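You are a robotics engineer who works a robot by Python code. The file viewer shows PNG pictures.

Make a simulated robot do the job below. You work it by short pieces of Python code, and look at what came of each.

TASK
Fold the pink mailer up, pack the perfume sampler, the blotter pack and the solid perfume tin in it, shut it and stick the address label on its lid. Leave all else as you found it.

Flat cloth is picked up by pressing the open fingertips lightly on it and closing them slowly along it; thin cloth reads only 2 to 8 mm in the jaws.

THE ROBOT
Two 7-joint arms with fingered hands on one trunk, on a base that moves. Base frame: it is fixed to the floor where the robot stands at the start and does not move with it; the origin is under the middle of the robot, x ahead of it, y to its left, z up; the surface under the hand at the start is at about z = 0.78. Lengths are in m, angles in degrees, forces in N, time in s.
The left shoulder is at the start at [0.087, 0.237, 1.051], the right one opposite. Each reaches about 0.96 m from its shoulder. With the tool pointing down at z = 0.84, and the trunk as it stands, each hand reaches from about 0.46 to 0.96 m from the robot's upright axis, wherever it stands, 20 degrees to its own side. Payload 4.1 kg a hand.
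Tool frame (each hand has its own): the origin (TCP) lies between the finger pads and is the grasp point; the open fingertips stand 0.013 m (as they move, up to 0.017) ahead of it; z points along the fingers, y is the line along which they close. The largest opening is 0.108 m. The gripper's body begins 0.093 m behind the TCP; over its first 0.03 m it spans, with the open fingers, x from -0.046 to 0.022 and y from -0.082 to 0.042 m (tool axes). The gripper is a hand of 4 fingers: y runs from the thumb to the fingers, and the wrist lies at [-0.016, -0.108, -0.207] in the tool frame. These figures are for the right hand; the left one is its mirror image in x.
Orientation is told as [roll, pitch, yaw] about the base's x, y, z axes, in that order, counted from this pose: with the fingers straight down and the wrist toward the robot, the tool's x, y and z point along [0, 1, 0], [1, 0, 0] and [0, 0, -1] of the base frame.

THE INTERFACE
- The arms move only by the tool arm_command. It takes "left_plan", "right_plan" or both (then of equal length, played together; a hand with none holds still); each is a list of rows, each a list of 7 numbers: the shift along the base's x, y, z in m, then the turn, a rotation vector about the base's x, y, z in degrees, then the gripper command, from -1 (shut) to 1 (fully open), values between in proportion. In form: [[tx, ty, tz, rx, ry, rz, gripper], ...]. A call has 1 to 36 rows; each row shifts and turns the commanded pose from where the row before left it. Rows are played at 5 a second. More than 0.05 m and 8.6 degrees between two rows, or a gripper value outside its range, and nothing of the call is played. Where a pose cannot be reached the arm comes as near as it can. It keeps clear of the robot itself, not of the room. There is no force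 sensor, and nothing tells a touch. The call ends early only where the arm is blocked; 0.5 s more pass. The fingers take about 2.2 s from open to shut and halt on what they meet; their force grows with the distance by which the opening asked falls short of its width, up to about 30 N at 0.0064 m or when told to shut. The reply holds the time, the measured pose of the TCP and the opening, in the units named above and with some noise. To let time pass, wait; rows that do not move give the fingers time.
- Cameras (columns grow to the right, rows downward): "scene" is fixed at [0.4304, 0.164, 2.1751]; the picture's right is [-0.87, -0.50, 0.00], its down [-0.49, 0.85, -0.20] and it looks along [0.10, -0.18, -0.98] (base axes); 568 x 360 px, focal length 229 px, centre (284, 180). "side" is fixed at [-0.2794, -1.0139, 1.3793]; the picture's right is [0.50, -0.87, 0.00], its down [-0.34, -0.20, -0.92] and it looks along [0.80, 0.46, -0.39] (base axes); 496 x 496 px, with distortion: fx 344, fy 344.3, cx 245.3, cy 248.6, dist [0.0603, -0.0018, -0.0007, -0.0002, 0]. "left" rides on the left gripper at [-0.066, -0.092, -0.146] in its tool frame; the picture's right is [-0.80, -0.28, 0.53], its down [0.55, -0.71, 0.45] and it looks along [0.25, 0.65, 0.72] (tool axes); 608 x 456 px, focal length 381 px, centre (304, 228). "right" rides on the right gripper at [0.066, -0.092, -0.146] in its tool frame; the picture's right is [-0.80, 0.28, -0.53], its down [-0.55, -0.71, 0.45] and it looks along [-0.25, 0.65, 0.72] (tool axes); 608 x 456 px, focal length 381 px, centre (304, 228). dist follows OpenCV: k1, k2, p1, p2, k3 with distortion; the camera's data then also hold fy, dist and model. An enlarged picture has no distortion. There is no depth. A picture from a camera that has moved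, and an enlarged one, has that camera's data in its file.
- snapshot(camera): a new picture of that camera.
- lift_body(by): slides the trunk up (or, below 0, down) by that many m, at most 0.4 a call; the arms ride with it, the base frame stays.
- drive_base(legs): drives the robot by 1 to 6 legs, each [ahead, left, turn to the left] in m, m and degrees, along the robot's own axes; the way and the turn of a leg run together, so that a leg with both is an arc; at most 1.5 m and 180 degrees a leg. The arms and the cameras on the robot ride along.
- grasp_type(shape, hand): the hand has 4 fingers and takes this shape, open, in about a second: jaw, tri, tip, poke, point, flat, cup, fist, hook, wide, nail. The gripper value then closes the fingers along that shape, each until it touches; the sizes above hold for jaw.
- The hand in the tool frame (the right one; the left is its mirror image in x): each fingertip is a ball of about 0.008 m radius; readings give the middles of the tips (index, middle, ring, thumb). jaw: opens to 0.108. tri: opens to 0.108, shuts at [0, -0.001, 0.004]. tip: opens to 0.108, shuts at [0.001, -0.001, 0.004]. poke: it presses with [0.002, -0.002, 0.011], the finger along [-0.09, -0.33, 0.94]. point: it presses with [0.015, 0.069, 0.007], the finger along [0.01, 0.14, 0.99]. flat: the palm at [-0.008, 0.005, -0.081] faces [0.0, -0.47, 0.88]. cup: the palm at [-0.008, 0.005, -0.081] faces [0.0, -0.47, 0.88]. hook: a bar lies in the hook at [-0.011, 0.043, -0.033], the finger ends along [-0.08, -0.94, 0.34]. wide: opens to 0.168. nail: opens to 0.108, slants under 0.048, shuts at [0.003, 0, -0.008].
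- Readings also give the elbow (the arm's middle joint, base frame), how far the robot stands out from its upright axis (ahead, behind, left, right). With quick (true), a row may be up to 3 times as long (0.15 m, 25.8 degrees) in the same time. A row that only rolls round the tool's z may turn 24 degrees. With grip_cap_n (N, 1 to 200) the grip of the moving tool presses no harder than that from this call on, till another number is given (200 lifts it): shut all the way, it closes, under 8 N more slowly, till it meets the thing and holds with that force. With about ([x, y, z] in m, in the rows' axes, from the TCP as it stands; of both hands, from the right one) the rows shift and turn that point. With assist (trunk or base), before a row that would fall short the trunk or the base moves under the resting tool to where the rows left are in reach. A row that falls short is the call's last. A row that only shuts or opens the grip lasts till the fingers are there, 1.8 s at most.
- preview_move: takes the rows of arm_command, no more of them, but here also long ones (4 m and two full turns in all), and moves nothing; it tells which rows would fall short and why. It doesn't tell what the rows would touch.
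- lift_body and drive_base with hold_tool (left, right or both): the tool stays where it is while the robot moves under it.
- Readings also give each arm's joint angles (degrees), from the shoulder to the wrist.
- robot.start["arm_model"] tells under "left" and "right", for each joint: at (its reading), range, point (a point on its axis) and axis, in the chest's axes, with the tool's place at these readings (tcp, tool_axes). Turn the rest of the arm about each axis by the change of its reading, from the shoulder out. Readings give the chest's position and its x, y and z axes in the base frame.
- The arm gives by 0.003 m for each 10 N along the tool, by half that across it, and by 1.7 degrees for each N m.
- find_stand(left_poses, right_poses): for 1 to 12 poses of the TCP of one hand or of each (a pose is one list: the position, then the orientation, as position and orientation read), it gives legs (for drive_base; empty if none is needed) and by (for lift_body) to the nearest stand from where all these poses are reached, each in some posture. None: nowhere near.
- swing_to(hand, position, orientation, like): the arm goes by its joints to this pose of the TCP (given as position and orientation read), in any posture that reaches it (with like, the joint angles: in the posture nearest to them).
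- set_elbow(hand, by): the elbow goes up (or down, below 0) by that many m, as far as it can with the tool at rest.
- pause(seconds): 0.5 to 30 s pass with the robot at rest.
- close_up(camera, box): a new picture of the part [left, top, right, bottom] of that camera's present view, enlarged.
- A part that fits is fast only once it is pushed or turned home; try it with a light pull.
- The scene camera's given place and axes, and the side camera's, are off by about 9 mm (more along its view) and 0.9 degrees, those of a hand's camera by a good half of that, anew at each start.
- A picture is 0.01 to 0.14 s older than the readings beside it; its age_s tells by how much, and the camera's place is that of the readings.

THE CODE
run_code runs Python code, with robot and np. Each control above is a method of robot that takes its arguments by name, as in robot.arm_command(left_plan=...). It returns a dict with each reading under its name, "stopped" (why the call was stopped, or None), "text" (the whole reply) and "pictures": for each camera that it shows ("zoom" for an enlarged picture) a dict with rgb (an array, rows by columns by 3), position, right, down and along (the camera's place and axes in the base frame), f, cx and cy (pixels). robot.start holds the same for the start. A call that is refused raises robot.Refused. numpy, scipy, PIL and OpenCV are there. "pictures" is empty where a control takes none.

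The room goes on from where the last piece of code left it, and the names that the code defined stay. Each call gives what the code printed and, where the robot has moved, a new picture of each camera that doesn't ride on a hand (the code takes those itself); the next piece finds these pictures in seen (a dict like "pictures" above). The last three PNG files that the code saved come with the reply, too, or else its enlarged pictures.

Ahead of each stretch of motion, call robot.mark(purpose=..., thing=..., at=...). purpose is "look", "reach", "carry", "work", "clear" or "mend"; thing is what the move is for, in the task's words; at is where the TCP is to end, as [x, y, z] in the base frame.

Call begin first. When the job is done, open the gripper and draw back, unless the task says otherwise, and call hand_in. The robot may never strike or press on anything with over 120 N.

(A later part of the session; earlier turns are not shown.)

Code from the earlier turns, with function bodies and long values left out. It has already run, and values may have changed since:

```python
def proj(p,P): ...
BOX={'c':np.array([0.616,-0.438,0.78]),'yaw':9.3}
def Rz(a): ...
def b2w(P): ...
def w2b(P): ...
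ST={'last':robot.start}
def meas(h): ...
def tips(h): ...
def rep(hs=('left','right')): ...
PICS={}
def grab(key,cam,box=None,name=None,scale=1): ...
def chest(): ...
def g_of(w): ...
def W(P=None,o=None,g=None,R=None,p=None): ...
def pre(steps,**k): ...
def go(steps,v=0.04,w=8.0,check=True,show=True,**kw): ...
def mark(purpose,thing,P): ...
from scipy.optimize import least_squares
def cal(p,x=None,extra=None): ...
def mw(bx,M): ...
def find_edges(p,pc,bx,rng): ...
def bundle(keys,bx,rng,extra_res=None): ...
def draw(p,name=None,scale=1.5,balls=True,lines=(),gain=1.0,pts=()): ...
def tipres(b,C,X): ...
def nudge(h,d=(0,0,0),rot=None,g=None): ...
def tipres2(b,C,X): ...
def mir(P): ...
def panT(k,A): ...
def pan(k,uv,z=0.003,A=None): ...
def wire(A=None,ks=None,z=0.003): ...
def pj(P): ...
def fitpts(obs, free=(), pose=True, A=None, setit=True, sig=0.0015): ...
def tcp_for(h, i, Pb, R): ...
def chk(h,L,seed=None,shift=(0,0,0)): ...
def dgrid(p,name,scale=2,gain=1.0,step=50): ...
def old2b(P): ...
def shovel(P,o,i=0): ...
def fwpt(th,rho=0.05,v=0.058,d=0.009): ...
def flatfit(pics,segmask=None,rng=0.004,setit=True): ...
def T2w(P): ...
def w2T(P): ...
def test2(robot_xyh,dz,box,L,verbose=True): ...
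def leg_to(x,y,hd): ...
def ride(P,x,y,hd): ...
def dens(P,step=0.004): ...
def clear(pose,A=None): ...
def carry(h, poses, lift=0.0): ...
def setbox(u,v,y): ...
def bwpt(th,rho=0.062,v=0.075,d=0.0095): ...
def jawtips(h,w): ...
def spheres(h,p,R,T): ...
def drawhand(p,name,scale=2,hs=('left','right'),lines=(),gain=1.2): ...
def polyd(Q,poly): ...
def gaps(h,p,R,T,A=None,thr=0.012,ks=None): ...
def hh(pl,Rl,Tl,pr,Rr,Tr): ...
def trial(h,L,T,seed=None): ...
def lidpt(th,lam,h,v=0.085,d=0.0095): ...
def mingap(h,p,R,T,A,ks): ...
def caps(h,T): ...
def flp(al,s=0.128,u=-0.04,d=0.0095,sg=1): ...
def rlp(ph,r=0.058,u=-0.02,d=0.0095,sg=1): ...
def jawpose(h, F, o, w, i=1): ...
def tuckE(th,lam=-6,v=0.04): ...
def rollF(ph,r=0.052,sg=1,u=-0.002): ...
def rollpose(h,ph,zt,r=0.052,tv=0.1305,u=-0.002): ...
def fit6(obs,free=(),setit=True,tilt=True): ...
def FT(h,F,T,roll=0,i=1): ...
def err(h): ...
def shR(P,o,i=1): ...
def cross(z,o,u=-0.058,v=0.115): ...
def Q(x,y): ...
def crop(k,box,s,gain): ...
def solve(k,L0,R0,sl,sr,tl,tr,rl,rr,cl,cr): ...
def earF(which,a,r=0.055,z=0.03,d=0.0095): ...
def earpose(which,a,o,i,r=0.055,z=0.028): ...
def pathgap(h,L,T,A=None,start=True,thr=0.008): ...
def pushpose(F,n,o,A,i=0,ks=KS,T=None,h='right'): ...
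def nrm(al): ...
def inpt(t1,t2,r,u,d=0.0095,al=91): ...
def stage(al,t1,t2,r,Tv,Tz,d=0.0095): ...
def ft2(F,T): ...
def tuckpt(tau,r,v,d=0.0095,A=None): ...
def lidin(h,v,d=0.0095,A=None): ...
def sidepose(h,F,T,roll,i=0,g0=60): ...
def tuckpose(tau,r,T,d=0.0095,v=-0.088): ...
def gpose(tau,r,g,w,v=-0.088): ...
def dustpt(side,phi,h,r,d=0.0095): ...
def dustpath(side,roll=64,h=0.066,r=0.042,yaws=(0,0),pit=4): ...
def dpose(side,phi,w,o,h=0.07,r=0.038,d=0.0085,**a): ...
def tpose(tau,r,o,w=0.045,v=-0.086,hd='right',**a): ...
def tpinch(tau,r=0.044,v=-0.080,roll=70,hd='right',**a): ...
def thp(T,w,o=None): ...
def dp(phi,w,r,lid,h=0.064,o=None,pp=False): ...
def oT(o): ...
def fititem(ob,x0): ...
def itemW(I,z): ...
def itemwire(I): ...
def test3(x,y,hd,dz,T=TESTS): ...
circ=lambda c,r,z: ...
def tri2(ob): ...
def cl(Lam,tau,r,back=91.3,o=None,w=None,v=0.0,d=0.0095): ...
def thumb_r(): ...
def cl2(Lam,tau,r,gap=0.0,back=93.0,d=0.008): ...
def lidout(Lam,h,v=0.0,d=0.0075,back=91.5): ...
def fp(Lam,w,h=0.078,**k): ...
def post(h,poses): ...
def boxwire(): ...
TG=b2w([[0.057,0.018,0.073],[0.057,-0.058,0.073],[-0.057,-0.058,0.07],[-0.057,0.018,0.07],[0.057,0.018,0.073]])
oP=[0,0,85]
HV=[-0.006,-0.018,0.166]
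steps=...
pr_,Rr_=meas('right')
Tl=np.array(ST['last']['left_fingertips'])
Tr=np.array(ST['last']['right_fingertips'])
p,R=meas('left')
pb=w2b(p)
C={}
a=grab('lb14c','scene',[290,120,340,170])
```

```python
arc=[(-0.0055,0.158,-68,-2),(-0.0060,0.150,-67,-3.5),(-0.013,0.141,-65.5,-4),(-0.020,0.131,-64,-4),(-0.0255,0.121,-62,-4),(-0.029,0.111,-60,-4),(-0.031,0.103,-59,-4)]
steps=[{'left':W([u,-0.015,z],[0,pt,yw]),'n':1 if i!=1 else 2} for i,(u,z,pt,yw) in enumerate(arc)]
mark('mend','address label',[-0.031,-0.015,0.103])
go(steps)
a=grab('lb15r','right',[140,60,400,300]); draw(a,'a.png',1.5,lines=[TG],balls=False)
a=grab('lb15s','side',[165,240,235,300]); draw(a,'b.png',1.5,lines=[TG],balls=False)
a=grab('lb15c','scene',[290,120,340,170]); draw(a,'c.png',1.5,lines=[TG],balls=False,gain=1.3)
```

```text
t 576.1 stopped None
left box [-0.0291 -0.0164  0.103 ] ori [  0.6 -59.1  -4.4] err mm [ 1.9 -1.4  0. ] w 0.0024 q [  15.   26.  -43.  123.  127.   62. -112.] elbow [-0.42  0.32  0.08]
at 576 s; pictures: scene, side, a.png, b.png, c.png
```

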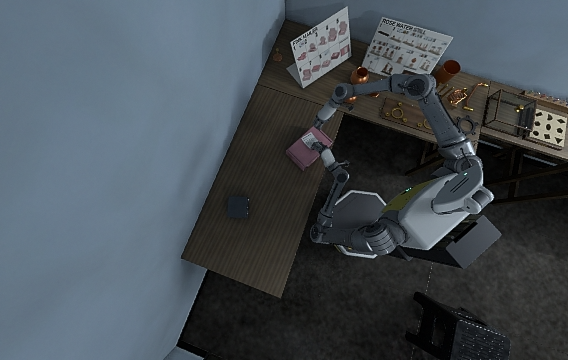

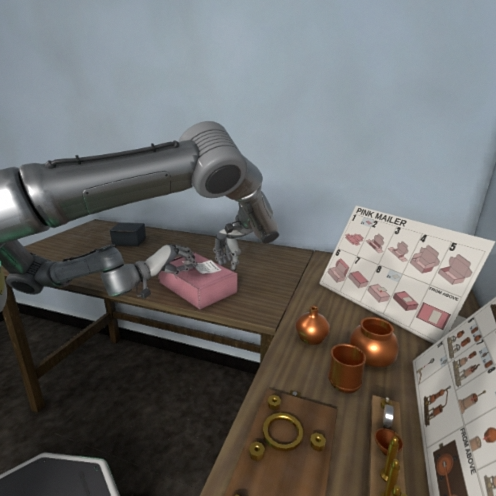

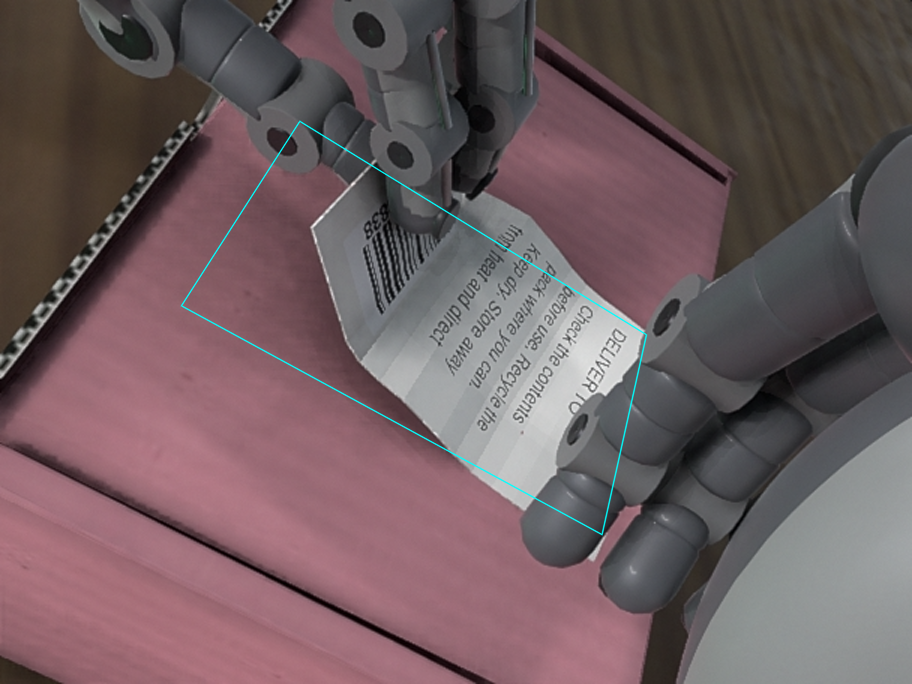

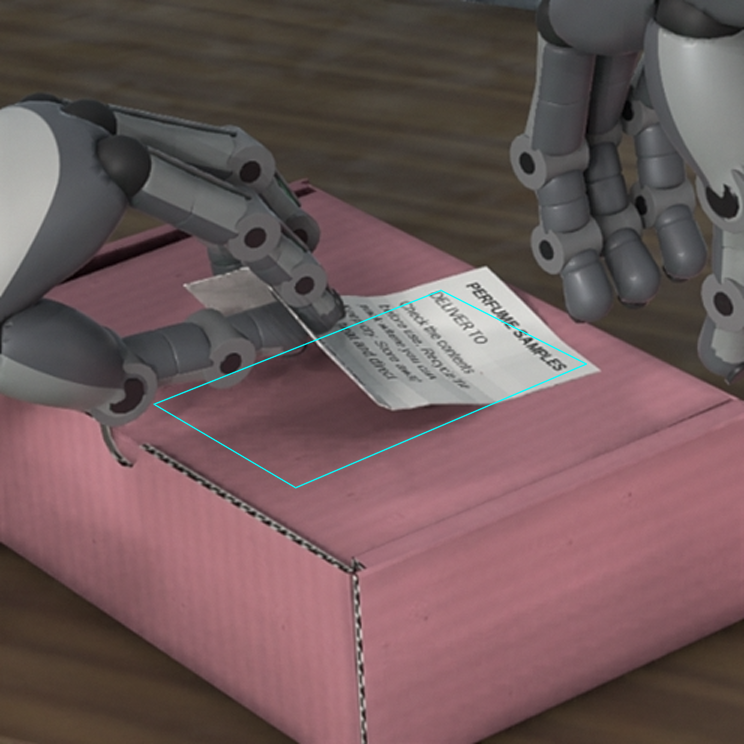

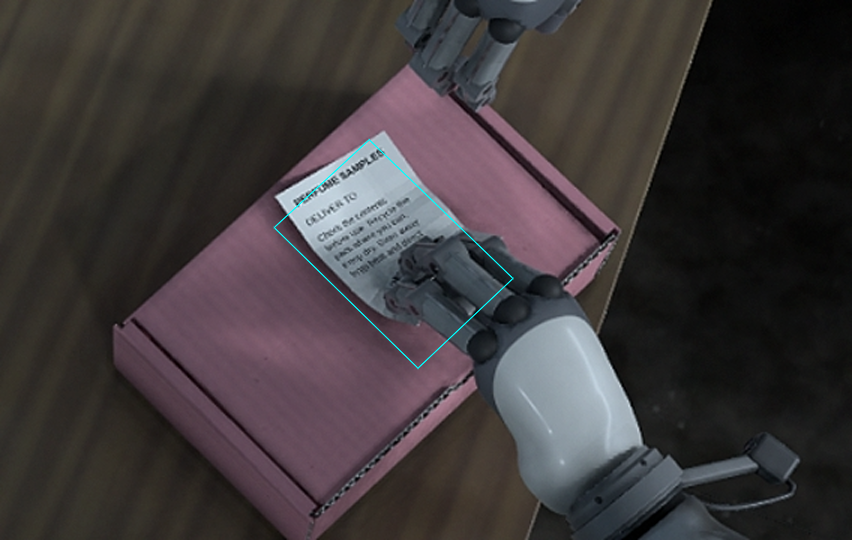

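```python
a=grab('lb15l','left',[260,220,520,456]); draw(a,'a.png',1.5,lines=[TG],balls=False,gain=1.4)
p,R=meas('left'); pb=w2b(p); C={}
for k,ob in {'farR':[('lb15s',(601,371),1.5),('lb15c',(385,130),1.5),('lb15r',(594,561),1.5)],'farL':[('lb15s',(485,266),1.5),('lb15c',(275,195),1.5)],'h2R':[('lb15s',(468,405),1.5),('lb15r',(462,462),1.5)],'h1R':[('lb15s',(390,408),1.5),('lb15r',(350,350),1.5)]}.items():
    X,e=tri2(ob); C[k]=w2b(X); print(k,np.round(w2b(X),4),round(e*1000,1))
for a_,b_ in(('h1R','h2R'),('h2R','farR'),('farR','farL')):
    d=C[b_]-C[a_]; print(a_,b_,'len %.4f slope %.1f yaw %.1f'%(np.linalg.norm(d),np.degrees(np.arctan2(d[2],np.hypot(d[0],d[1]))),np.degrees(np.arctan2(d[1],d[0]))))
print(pb, np.round(w2b(tips('left')),4))
```

```text
farR [ 0.055  -0.068   0.0748] 0.5
farL [0.068  0.0073 0.0823] 0.3
h2R [ 0.0152 -0.0543  0.0701] 3.1
h1R [-0.0208 -0.0575  0.0845] 0.4
h1R h2R len 0.0390 slope -21.7 yaw 5.1
h2R farR len 0.0423 slope 6.4 yaw -19.0
farR farL len 0.0768 slope 5.6 yaw 80.2
[-0.0291 -0.0164  0.103 ] [[-0.0225 -0.0257  0.1075]
 [-0.0188 -0.0089  0.1084]
 [-0.0253  0.0104  0.1053]
 [-0.0301 -0.0188  0.1018]]
at 576 s; pictures: a.png
```

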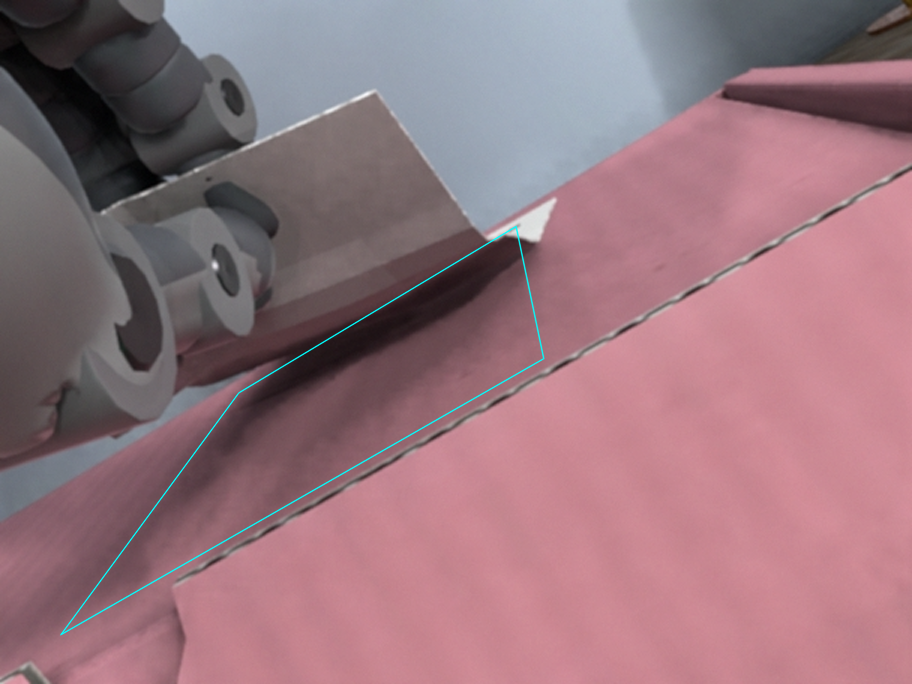

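```python
d=C['farL']-C['farR']; d/=np.linalg.norm(d)
axr=np.cross(d,[0,1,0]); rv=axr/np.linalg.norm(axr)*np.degrees(np.arccos(d[1])); print(rv)
st=[{'left':nudge('left',(-0.0055,-0.003,0.0005),rot=rv),'n':4}]
mark('mend','address label',w2b(st[0]['left']['p']))
go(st)
a=grab('lb16r','right',[140,60,400,300]); draw(a,'a.png',1.5,lines=[TG],balls=False)
a=grab('lb16s','side',[165,240,235,300]); draw(a,'b.png',1.5,lines=[TG],balls=False)
a=grab('lb16c','scene',[290,120,340,170]); draw(a,'c.png',1.5,lines=[TG],balls=False,gain=1.3)
```

```text
[-5.6572  0.      9.7693]
t 577.4 stopped None
left box [-0.035  -0.0218  0.1045] ori [-10.5 -58.4  14.5] err mm [ 1.5 -3.8  1. ] w 0.002 q [  13.   17.  -43.  121.  118.   69. -110.] elbow [-0.43  0.27  0.06]
at 577 s; pictures: scene, side, a.png, b.png, c.png
```

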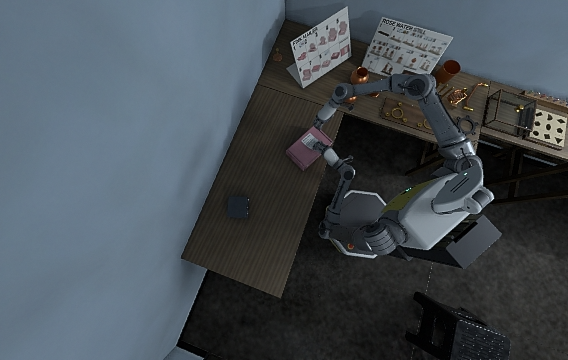

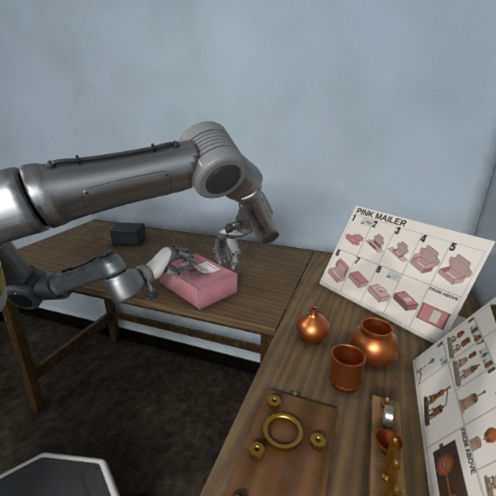

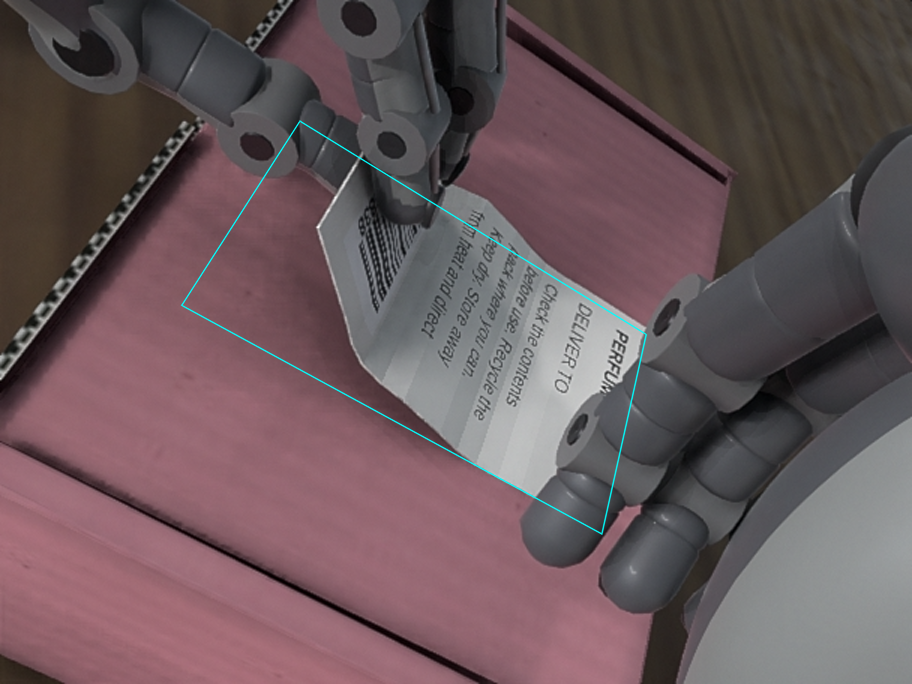

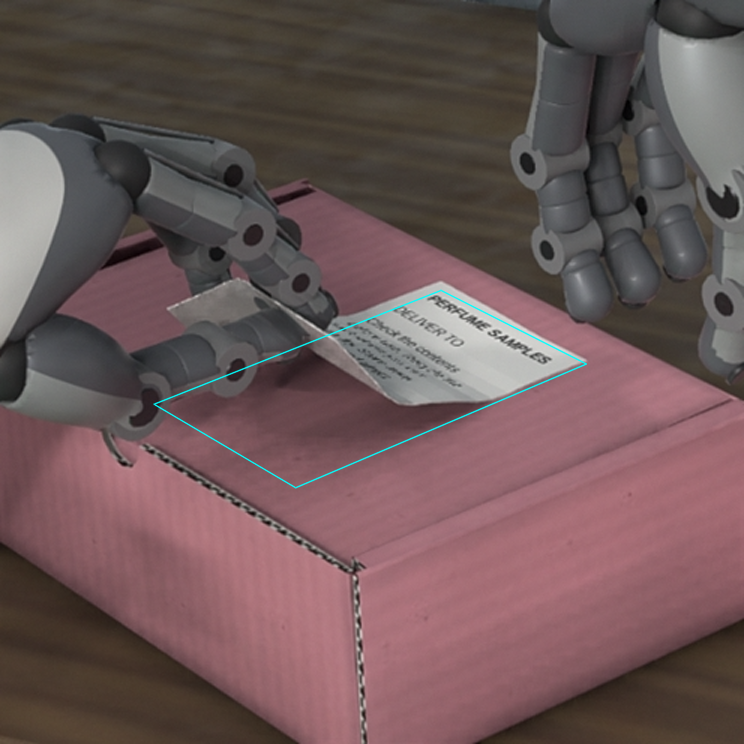

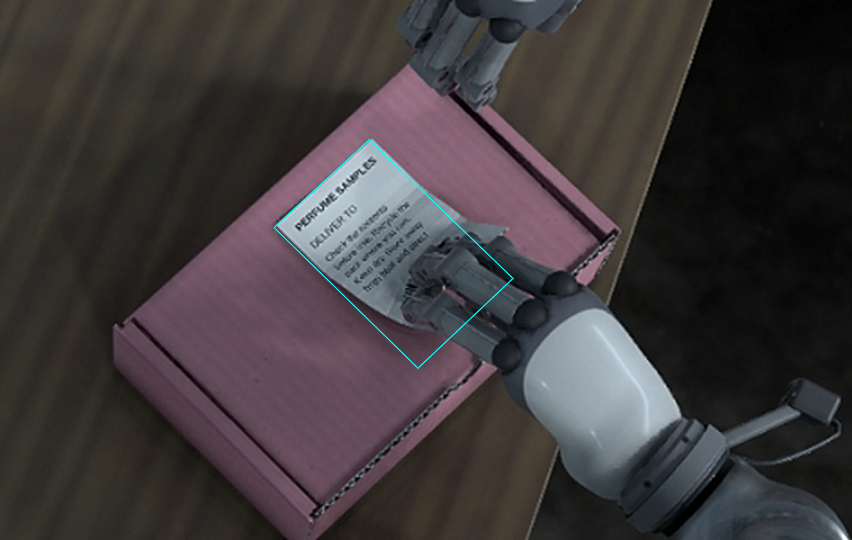

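```python
pl,Rl=meas('left'); Tl=np.array(ST['last']['left_fingertips']); Tr=np.array(ST['last']['right_fingertips'])
steps=[{'right':W([0.033,-0.06,0.118],oP),'n':2},{'right':W([0.034,-0.022,0.101],oP),'n':2},{'right':W([0.034,-0.021,0.089],oP),'n':1},{'right':W([0.034,-0.021,0.0785],oP),'n':3},{'right':W(),'n':2}]
for s in steps[:-1]: print(hh(pl,Rl,Tl,s['right']['p'],s['right']['R'],Tr))
mark('work','address label',[0.034,-0.021,0.0785])
go(steps,grip_cap_n=200)
print(np.round(w2b(tips('right')),4)); print(np.round(Tr,4).tolist(), ST['last']['right_fingertips'])
a=grab('lb17r','right',[160,120,460,380]); draw(a,'a.png',1.5,lines=[TG],balls=False)
a=grab('lb17s','side',[160,235,250,315]); draw(a,'b.png',1.5,balls=False)
a=grab('lb17l','left',[250,200,600,456]); draw(a,'c.png',1.5,balls=False,gain=1.3)
```

```text
f0-f0 39
f1-f0 42
f1-f0 44
f1-palm 43
t 579.9 stopped None
right box [ 0.0325 -0.0187  0.086 ] ori [ 0.  -0.5 85. ] err mm [-1.5  2.3  7.5] w 0.0374 q [  96.   19. -130.   60.    7.   37.   86.] elbow [-0.21 -0.3   0.45]
[[ 0.0271  0.0083  0.0824]
 [ 0.044   0.0063  0.0823]
 [ 0.063   0.0071  0.0861]
 [ 0.0315 -0.0432  0.0838]]
[[0.0072, 0.0269, 0.0043], [-0.0101, 0.028, 0.0037], [-0.0281, 0.0283, 0.0001], [-0.0015, -0.028, 0.0029]] [[0.0077, 0.0264, 0.0038], [-0.0093, 0.0259, 0.0039], [-0.0281, 0.0283, 0.0001], [-0.0011, -0.0245, 0.002]]
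at 580 s; pictures: scene, side, a.png, b.png, c.png
```

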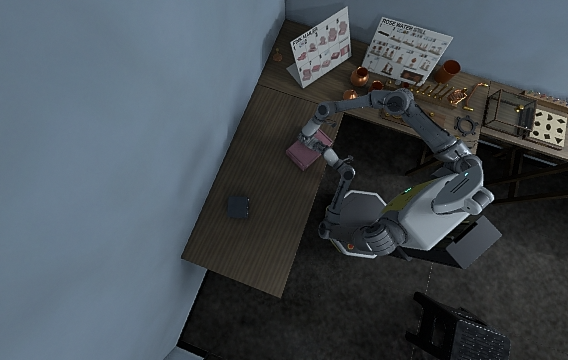

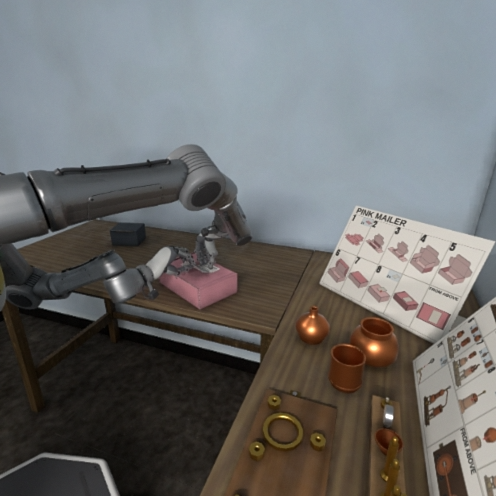

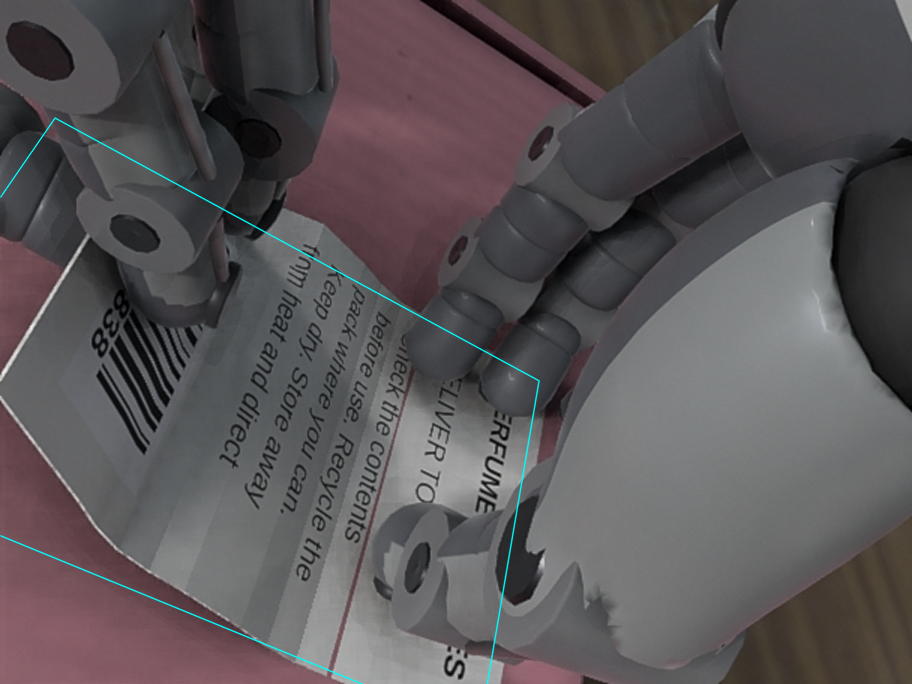

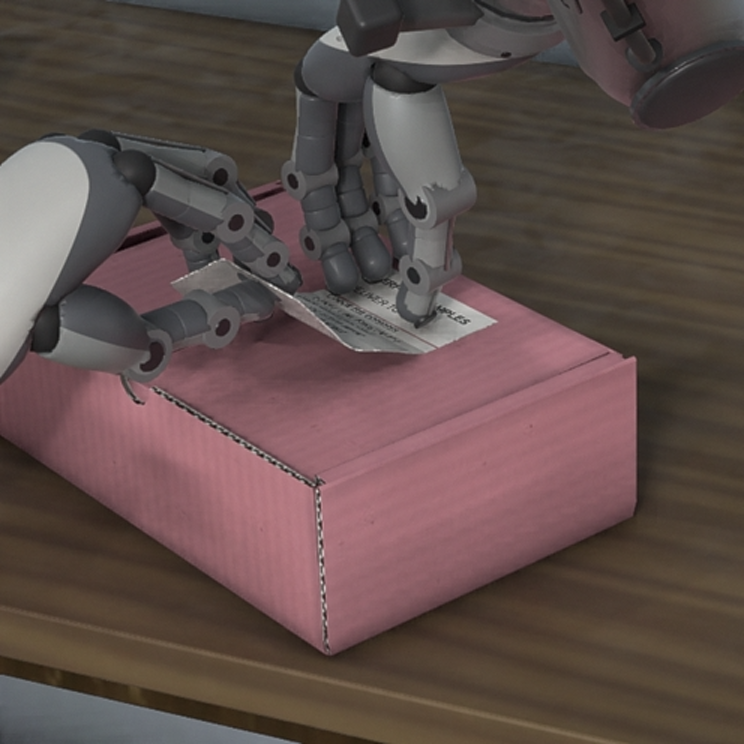

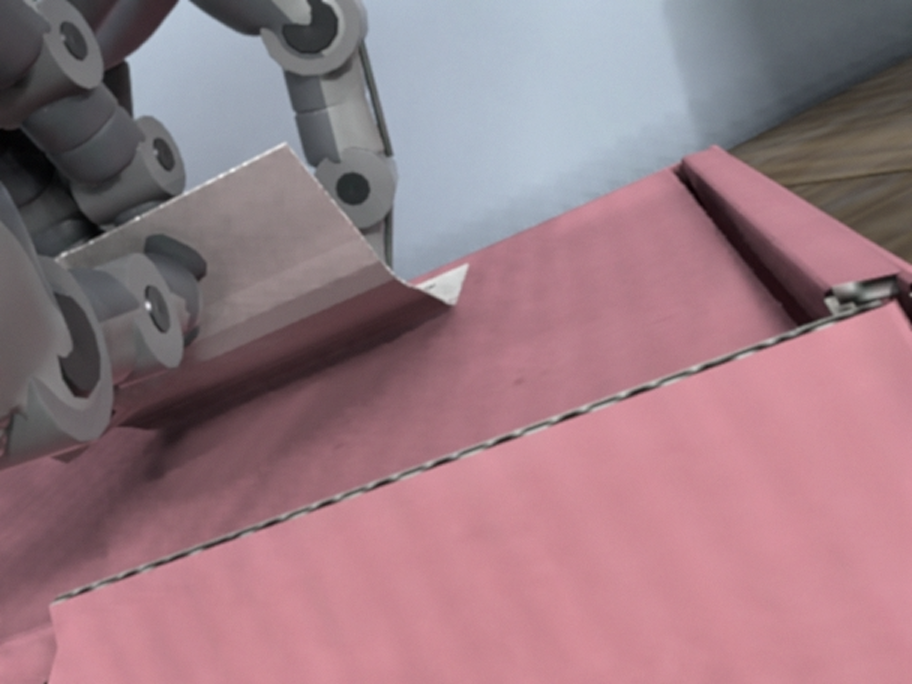

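```python
st=[{'left':W(g=g_of(0.018)),'n':1},{'left':nudge('left',(-0.025,-0.001,0.002),g=g_of(0.020)),'n':5}]
mark('clear','address label',w2b(st[1]['left']['p']))
go(st); rep(('right',)); print(np.round(w2b(tips('left')),4))
a=grab('lb18r','right',[60,80,460,400]); draw(a,'a.png',1.5,lines=[TG],balls=False)
a=grab('lb18s','side',[160,245,230,305]); draw(a,'b.png',1.5,balls=False)
a=grab('lb18l','left',[250,200,520,420]); draw(a,'c.png',1.5,balls=False,gain=1.3)
```

```text
t 582.6 stopped None
left box [-0.0597 -0.0192  0.1036] ori [-10.5 -58.7  14.6] err mm [ 1.8 -0.2 -1.9] w 0.0189 q [  11.   17.  -45.  124.  116.   70. -111.] elbow [-0.45  0.28  0.05]
t 582.6 stopped None
right box [ 0.0323 -0.0177  0.0864] ori [ 0.1 -0.5 85.1] err mm [-1.7  3.3  7.9] w 0.0425 q [  96.   20. -130.   60.    7.   37.   87.] elbow [-0.21 -0.3   0.46]
[[-0.0469 -0.0244  0.1173]
 [-0.048  -0.007   0.1161]
 [-0.0534  0.0101  0.1162]
 [-0.0664 -0.02    0.0844]]
at 583 s; pictures: scene, side, a.png, b.png, c.png
```

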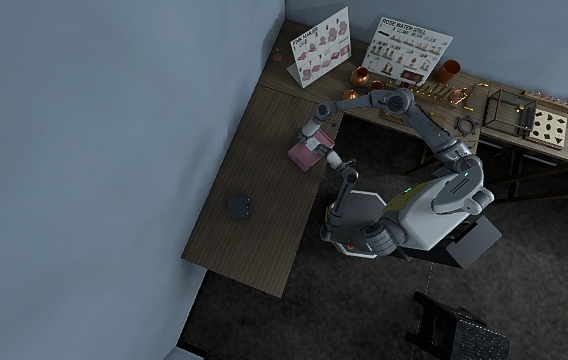

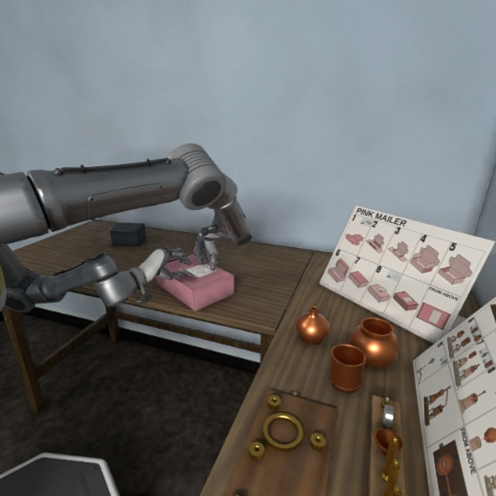

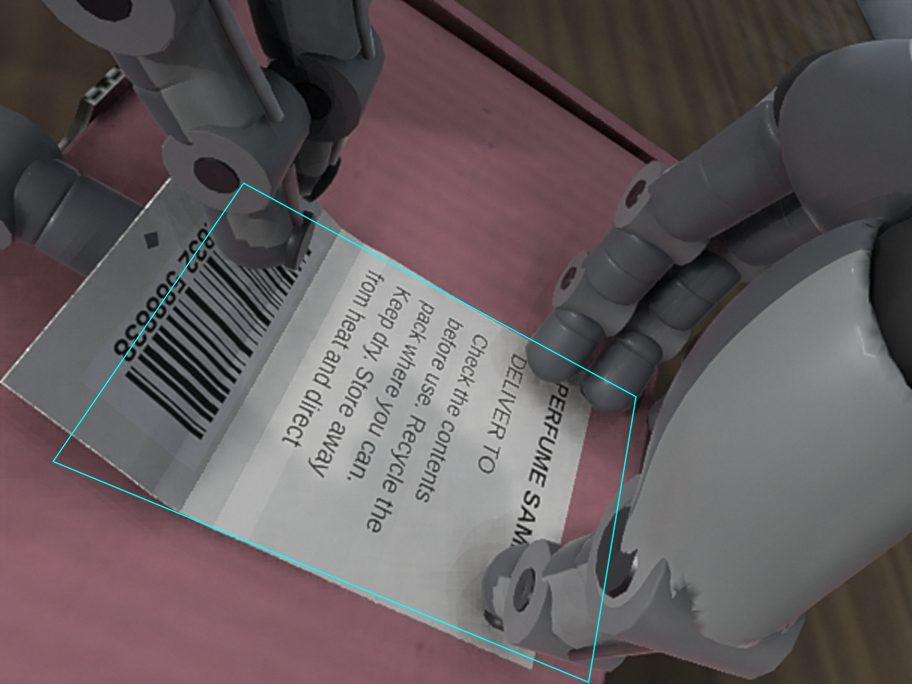

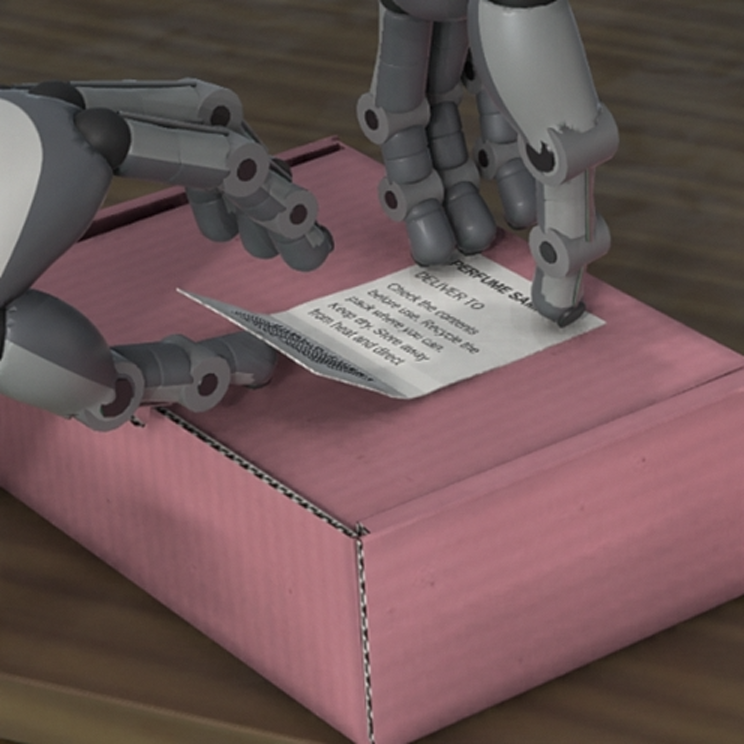

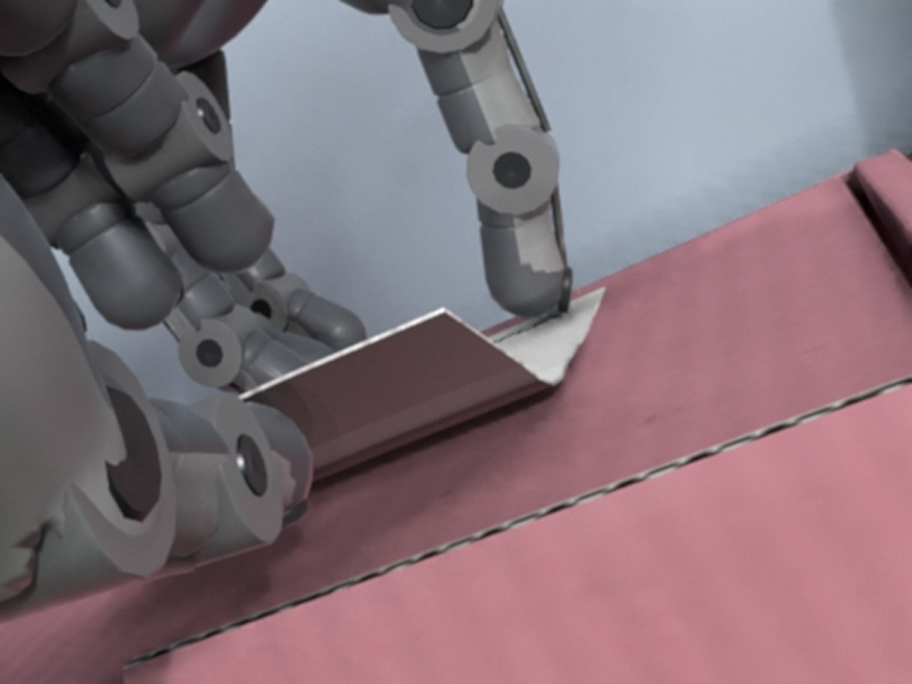

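```python
print(ST['last']['right_fingertips'],ST['last']['left_fingertips']); print(ST['last']['text'][:1500])
a=grab('lb19s','side',[145,225,255,325]); draw(a,'a.png',1.5,lines=boxwire()+[TG],balls=False)
a=grab('lb19c','scene',[276,115,342,181]); draw(a,'b.png',1.5,lines=boxwire()+[TG],balls=False,gain=1.3)
a=grab('lb19r','right'); draw(a,'c.png',1.5,lines=boxwire()+[TG],balls=True)
```

```text
[[0.0079, 0.0269, 0.0043], [-0.0093, 0.0294, 0.0036], [-0.0281, 0.0283, 0.0001], [-0.0018, -0.0293, 0.0036]] [[-0.0077, 0.0175, 0.0038], [0.0098, 0.0182, 0.0041], [0.0273, 0.0178, 0.0], [0.0017, -0.0199, 0.004]]
time: 582.6
left_position: [0.489, -0.343, 0.8836]
left_orientation: [-10.5, -58.7, -1.4]
left_grip_width: 0.0189
left_shape: jaw
left_fingertips: [[-0.0077, 0.0175, 0.0038], [0.0098, 0.0182, 0.0041], [0.0273, 0.0178, 0.0], [0.0017, -0.0199, 0.004]]
left_joint angles: [10.7, 17.3, -44.7, 123.8, 115.5, 69.7, -111.0]
left_elbow: [0.1943, 0.0492, 0.8282]
right_position: [0.5779, -0.3669, 0.8664]
right_orientation: [0.1, -0.5, 69.1]
right_grip_width: 0.0425
right_shape: jaw
right_fingertips: [[0.0079, 0.0269, 0.0043], [-0.0093, 0.0294, 0.0036], [-0.0281, 0.0283, 0.0001], [-0.0018, -0.0293, 0.0036]]
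right_joint angles: [96.5, 19.5, -129.5, 60.0, 7.1, 36.8, 86.6]
right_elbow: [0.2716, -0.5725, 1.2363]
left joints allow a turn about the tool's z of: [70.0, -50.0]
trunk travel left (down, up): [-0.699, 0.241]
robot x, y, heading: [-0.0869, -0.1918, -22.4]
stands out: [0.745, 0.289, 0.405, 0.305]
chest position: [-0.0826, -0.1923, 1.1929]
chest axes: [[0.9236, -0.3832, -0.003], [0.3832, 0.9236, -0.0004], [0.0029, -0.0008, 1.0]]
at 583 s; pictures: a.png, b.png, c.png
```

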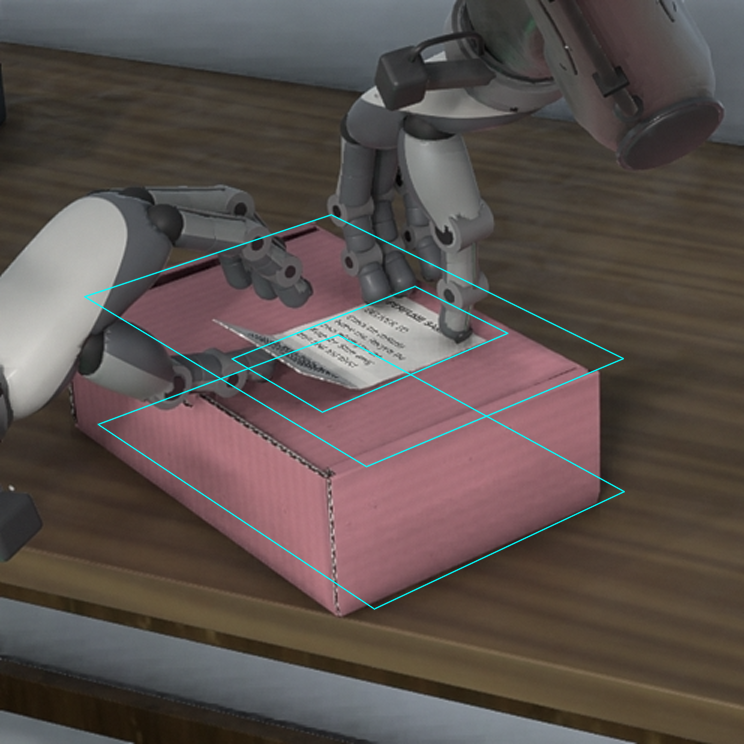

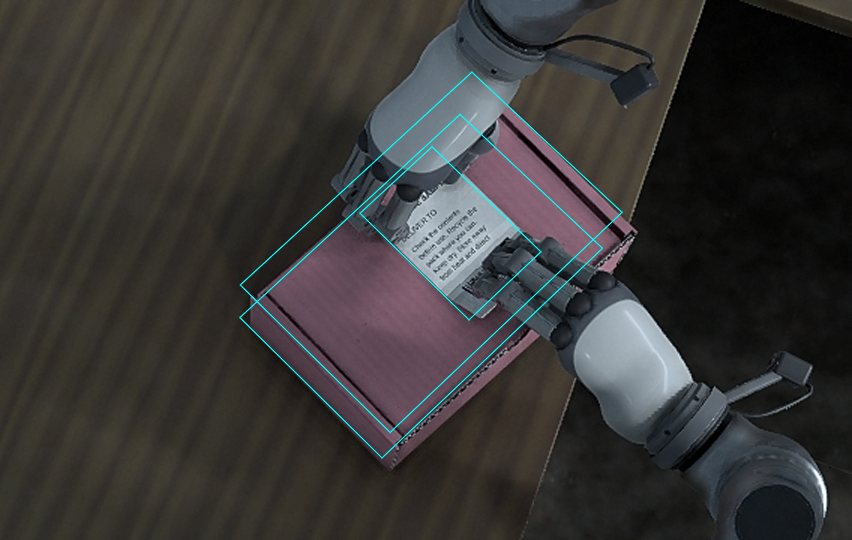

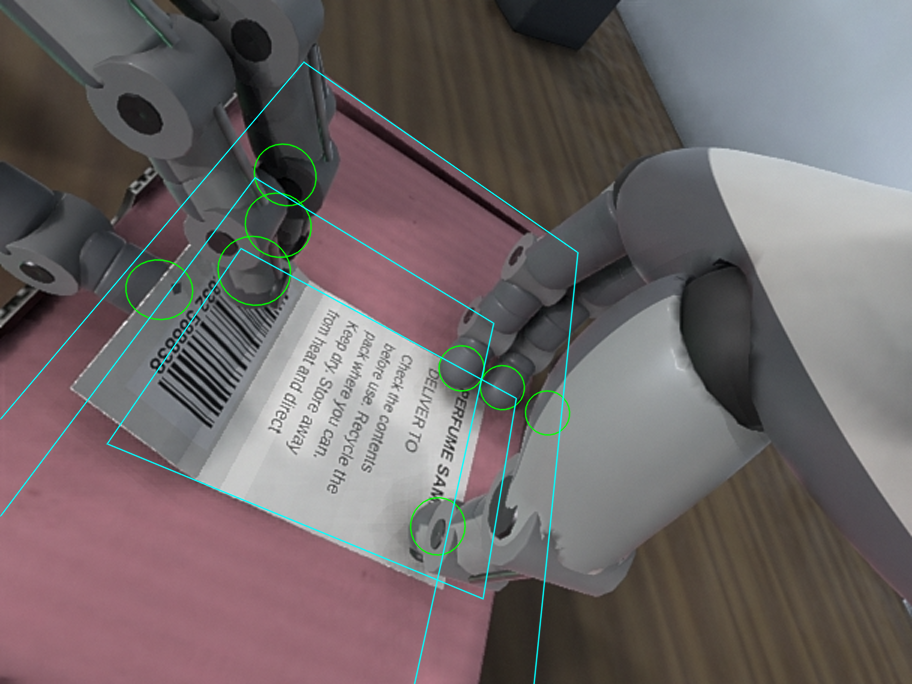

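```python
def fitbox(obs,setit=True):
    c0=BOX['c'].copy(); y0=BOX['yaw']
    def res(x):
        out=[]
        for k,P,px,sc in obs:
            pc=cal(PICS[k]); Pw=c0+Rz(y0)@np.r_[x[:2],0]+Rz(y0+x[2])@np.array(P); d=(Pw-pc['position'])@pc['along']
            out+=list((proj(pc,Pw)-np.array(px)/sc)*d/pc['f']/0.001)
        return np.array(out)
    s=least_squares(res,np.zeros(3),x_scale=[.001,.001,.3]); x=s.x
    print('shift mm',np.round(x[:2]*1000,1),'yaw',round(x[2],2),'res',np.round(s.fun,1))
    if setit: BOX['c']=c0+Rz(y0)@np.r_[x[:2],0]; BOX['yaw']=y0+x[2]
    return x
a_,b_,h_=0.0775,0.1215,0.075
fitbox([('lb19s',(-a_,-b_,h_),(329,472),1.5),('lb19s',(a_,-b_,h_),(599,372),1.5),('lb19s',(a_,b_,h_),(316,226),1.5),('lb19s',(-a_,-b_,0),(338,615),1.5),('lb19s',(-a_,b_,0),(75,430),1.5),
        ('lb19c',(a_,b_,h_),(251,300),1.5),('lb19c',(-a_,b_,h_),(398,445),1.5),('lb19c',(-a_,-b_,h_),(634,232),1.5)])
print('box T',w2T(BOX['c']),'FR corner T',w2T(b2w([-a_,-b_,0])))
C={}
for k,ob in {'farR':[('lb18s',(606,322),1.5),('lb18r',(531,668),1.5),('lb18l',(605,288),1.5)],'h1R':[('lb18s',(408,398),1.5),('lb18r',(180,514),1.5),('lb18l',(557,385),1.5)],'nearR':[('lb18s',(320,374),1.5),('lb18r',(1,383),1.5),('lb18l',(444,309),1.5)],'h1L':[('lb18s',(272,316),1.5),('lb18r',(340,228),1.5)],'IP':[('lb18s',(205,385),1.5),('lb19r',(35,270),1.5),('lb18l',(250,463),1.5)]}.items():
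    X,e=tri2(ob); C[k]=w2b(X); print(k,np.round(w2b(X),4),round(e*1000,1))
n=np.cross(C['h1R']-C['nearR'],C['h1L']-C['h1R']); n/=np.linalg.norm(n)
th=w2b(tips('left')[3]); print('thumb',th,'n',n,'dist',(th-C['nearR'])@n,'along from near end',(th-C['nearR'])@(C['h1R']-C['nearR'])/np.linalg.norm(C['h1R']-C['nearR']))
print(np.round(w2b(tips('right')),4))
a=grab('lb20r','right',[40,140,160,250]); draw(a,'a.png',1.5,balls=False,gain=1.4)
a=grab('lb20l','left',[270,285,370,375]); draw(a,'b.png',1.5,balls=False,gain=1.8)
a=grab('lb20s','side',[165,262,203,288]); draw(a,'c.png',1.5,balls=False,gain=1.4)
```

```text
shift mm [-14.4   2.3] yaw -1.33 res [ 0.7  1.8 -1.6 -1.1 -1.7 -3.   0.7  2.   0.4 -0.7  0.2 -2.4 -0.7  1.3  0.5 -0.5]
box T [-0.0589  0.1125  0.    ] FR corner T [-0.182   0.0377  0.    ]
farR [ 0.0575 -0.0613  0.0746] 0.7
h1R [-0.0186 -0.0616  0.0741] 1.0
nearR [-0.0507 -0.0618  0.094 ] 0.4
h1L [-0.0191  0.0138  0.0749] 0.0
IP [-0.0746 -0.038   0.0892] 0.7
thumb [-0.0515 -0.0235  0.0844] n [ 0.5272 -0.0067  0.8497] dist -0.008790901990162383 along from near end 0.004578680028339033
[[ 0.041   0.0085  0.0823]
 [ 0.0583  0.0099  0.083 ]
 [ 0.077   0.0076  0.0865]
 [ 0.0472 -0.0482  0.0825]]
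at 583 s; pictures: a.png, b.png, c.png
```

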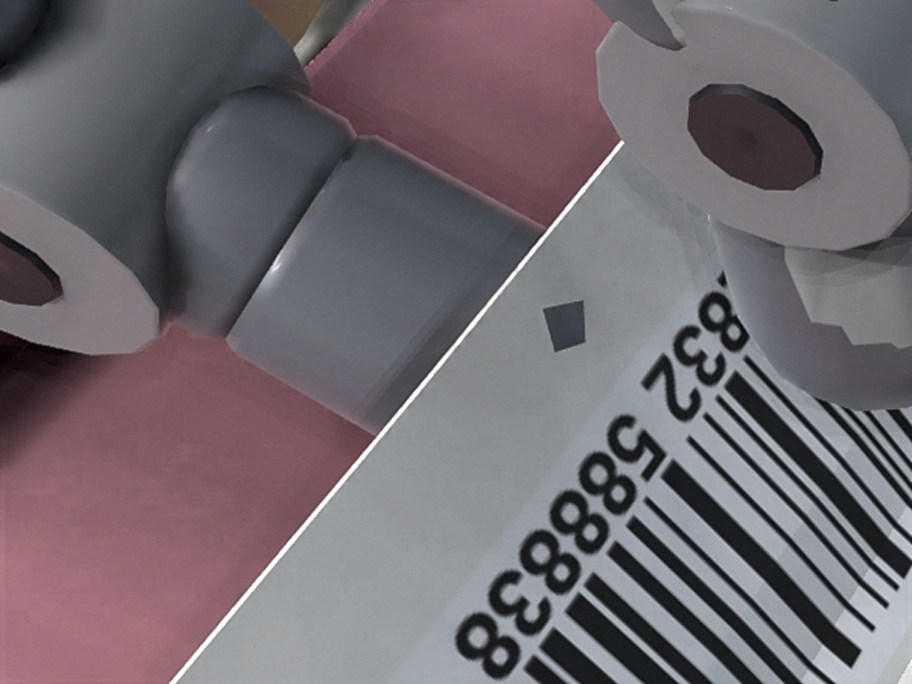

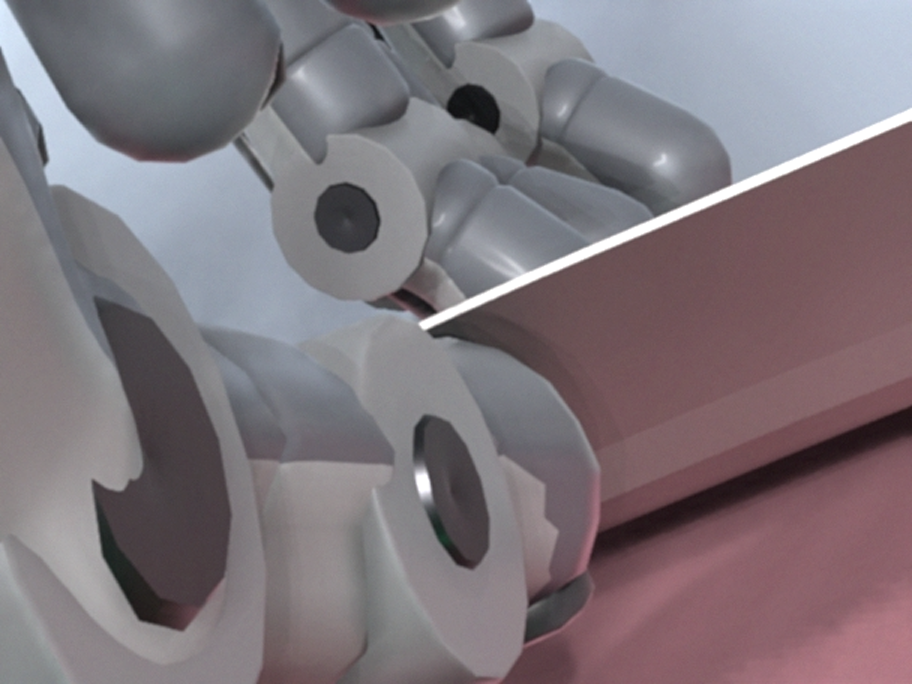

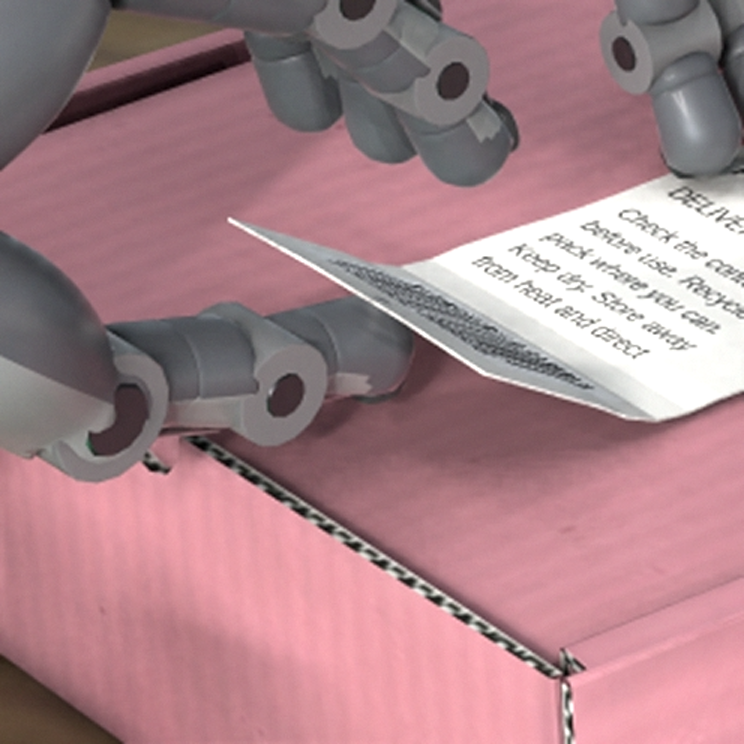

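```python
TG=b2w([[0.0575,0.0145,0.0745],[0.0575,-0.0615,0.0745],[-0.0565,-0.0615,0.073],[-0.0565,0.0145,0.073],[0.0575,0.0145,0.0745]])
st=[{'left':nudge('left',(-0.020,0.002,0.008)),'n':2}]
mark('clear','address label',w2b(st[0]['left']['p']))
go(st); rep(('right',)); print(np.round(w2b(tips('left')),4))
a=grab('lb21r','right'); draw(a,'a.png',1.5,lines=boxwire()[1:]+[TG],balls=False)
a=grab('lb21s','side',[145,235,245,320]); draw(a,'b.png',1.5,lines=boxwire()[1:],balls=False)
a=grab('lb21l','left',[250,200,520,420]); draw(a,'c.png',1.5,balls=False,gain=1.3)
```

```text
t 583.5 stopped None
left box [-0.0661 -0.0229  0.1124] ori [-10.6 -58.6  15.8] err mm [ 0.4 -2.6 -1.1] w 0.0203 q [   9.   18.  -46.  127.  115.   71. -113.] elbow [-0.46  0.26  0.05]
t 583.5 stopped None
right box [ 0.047  -0.0188  0.0868] ori [ 0.2 -0.3 86.2] err mm [-2.   3.3  8.3] w 0.0394 q [  97.   19. -130.   60.    7.   37.   87.] elbow [-0.19 -0.3   0.46]
[[-0.0532 -0.0279  0.1261]
 [-0.0546 -0.0104  0.1249]
 [-0.0604  0.0066  0.125 ]
 [-0.0721 -0.0252  0.0983]]
at 584 s; pictures: scene, side, a.png, b.png, c.png
```

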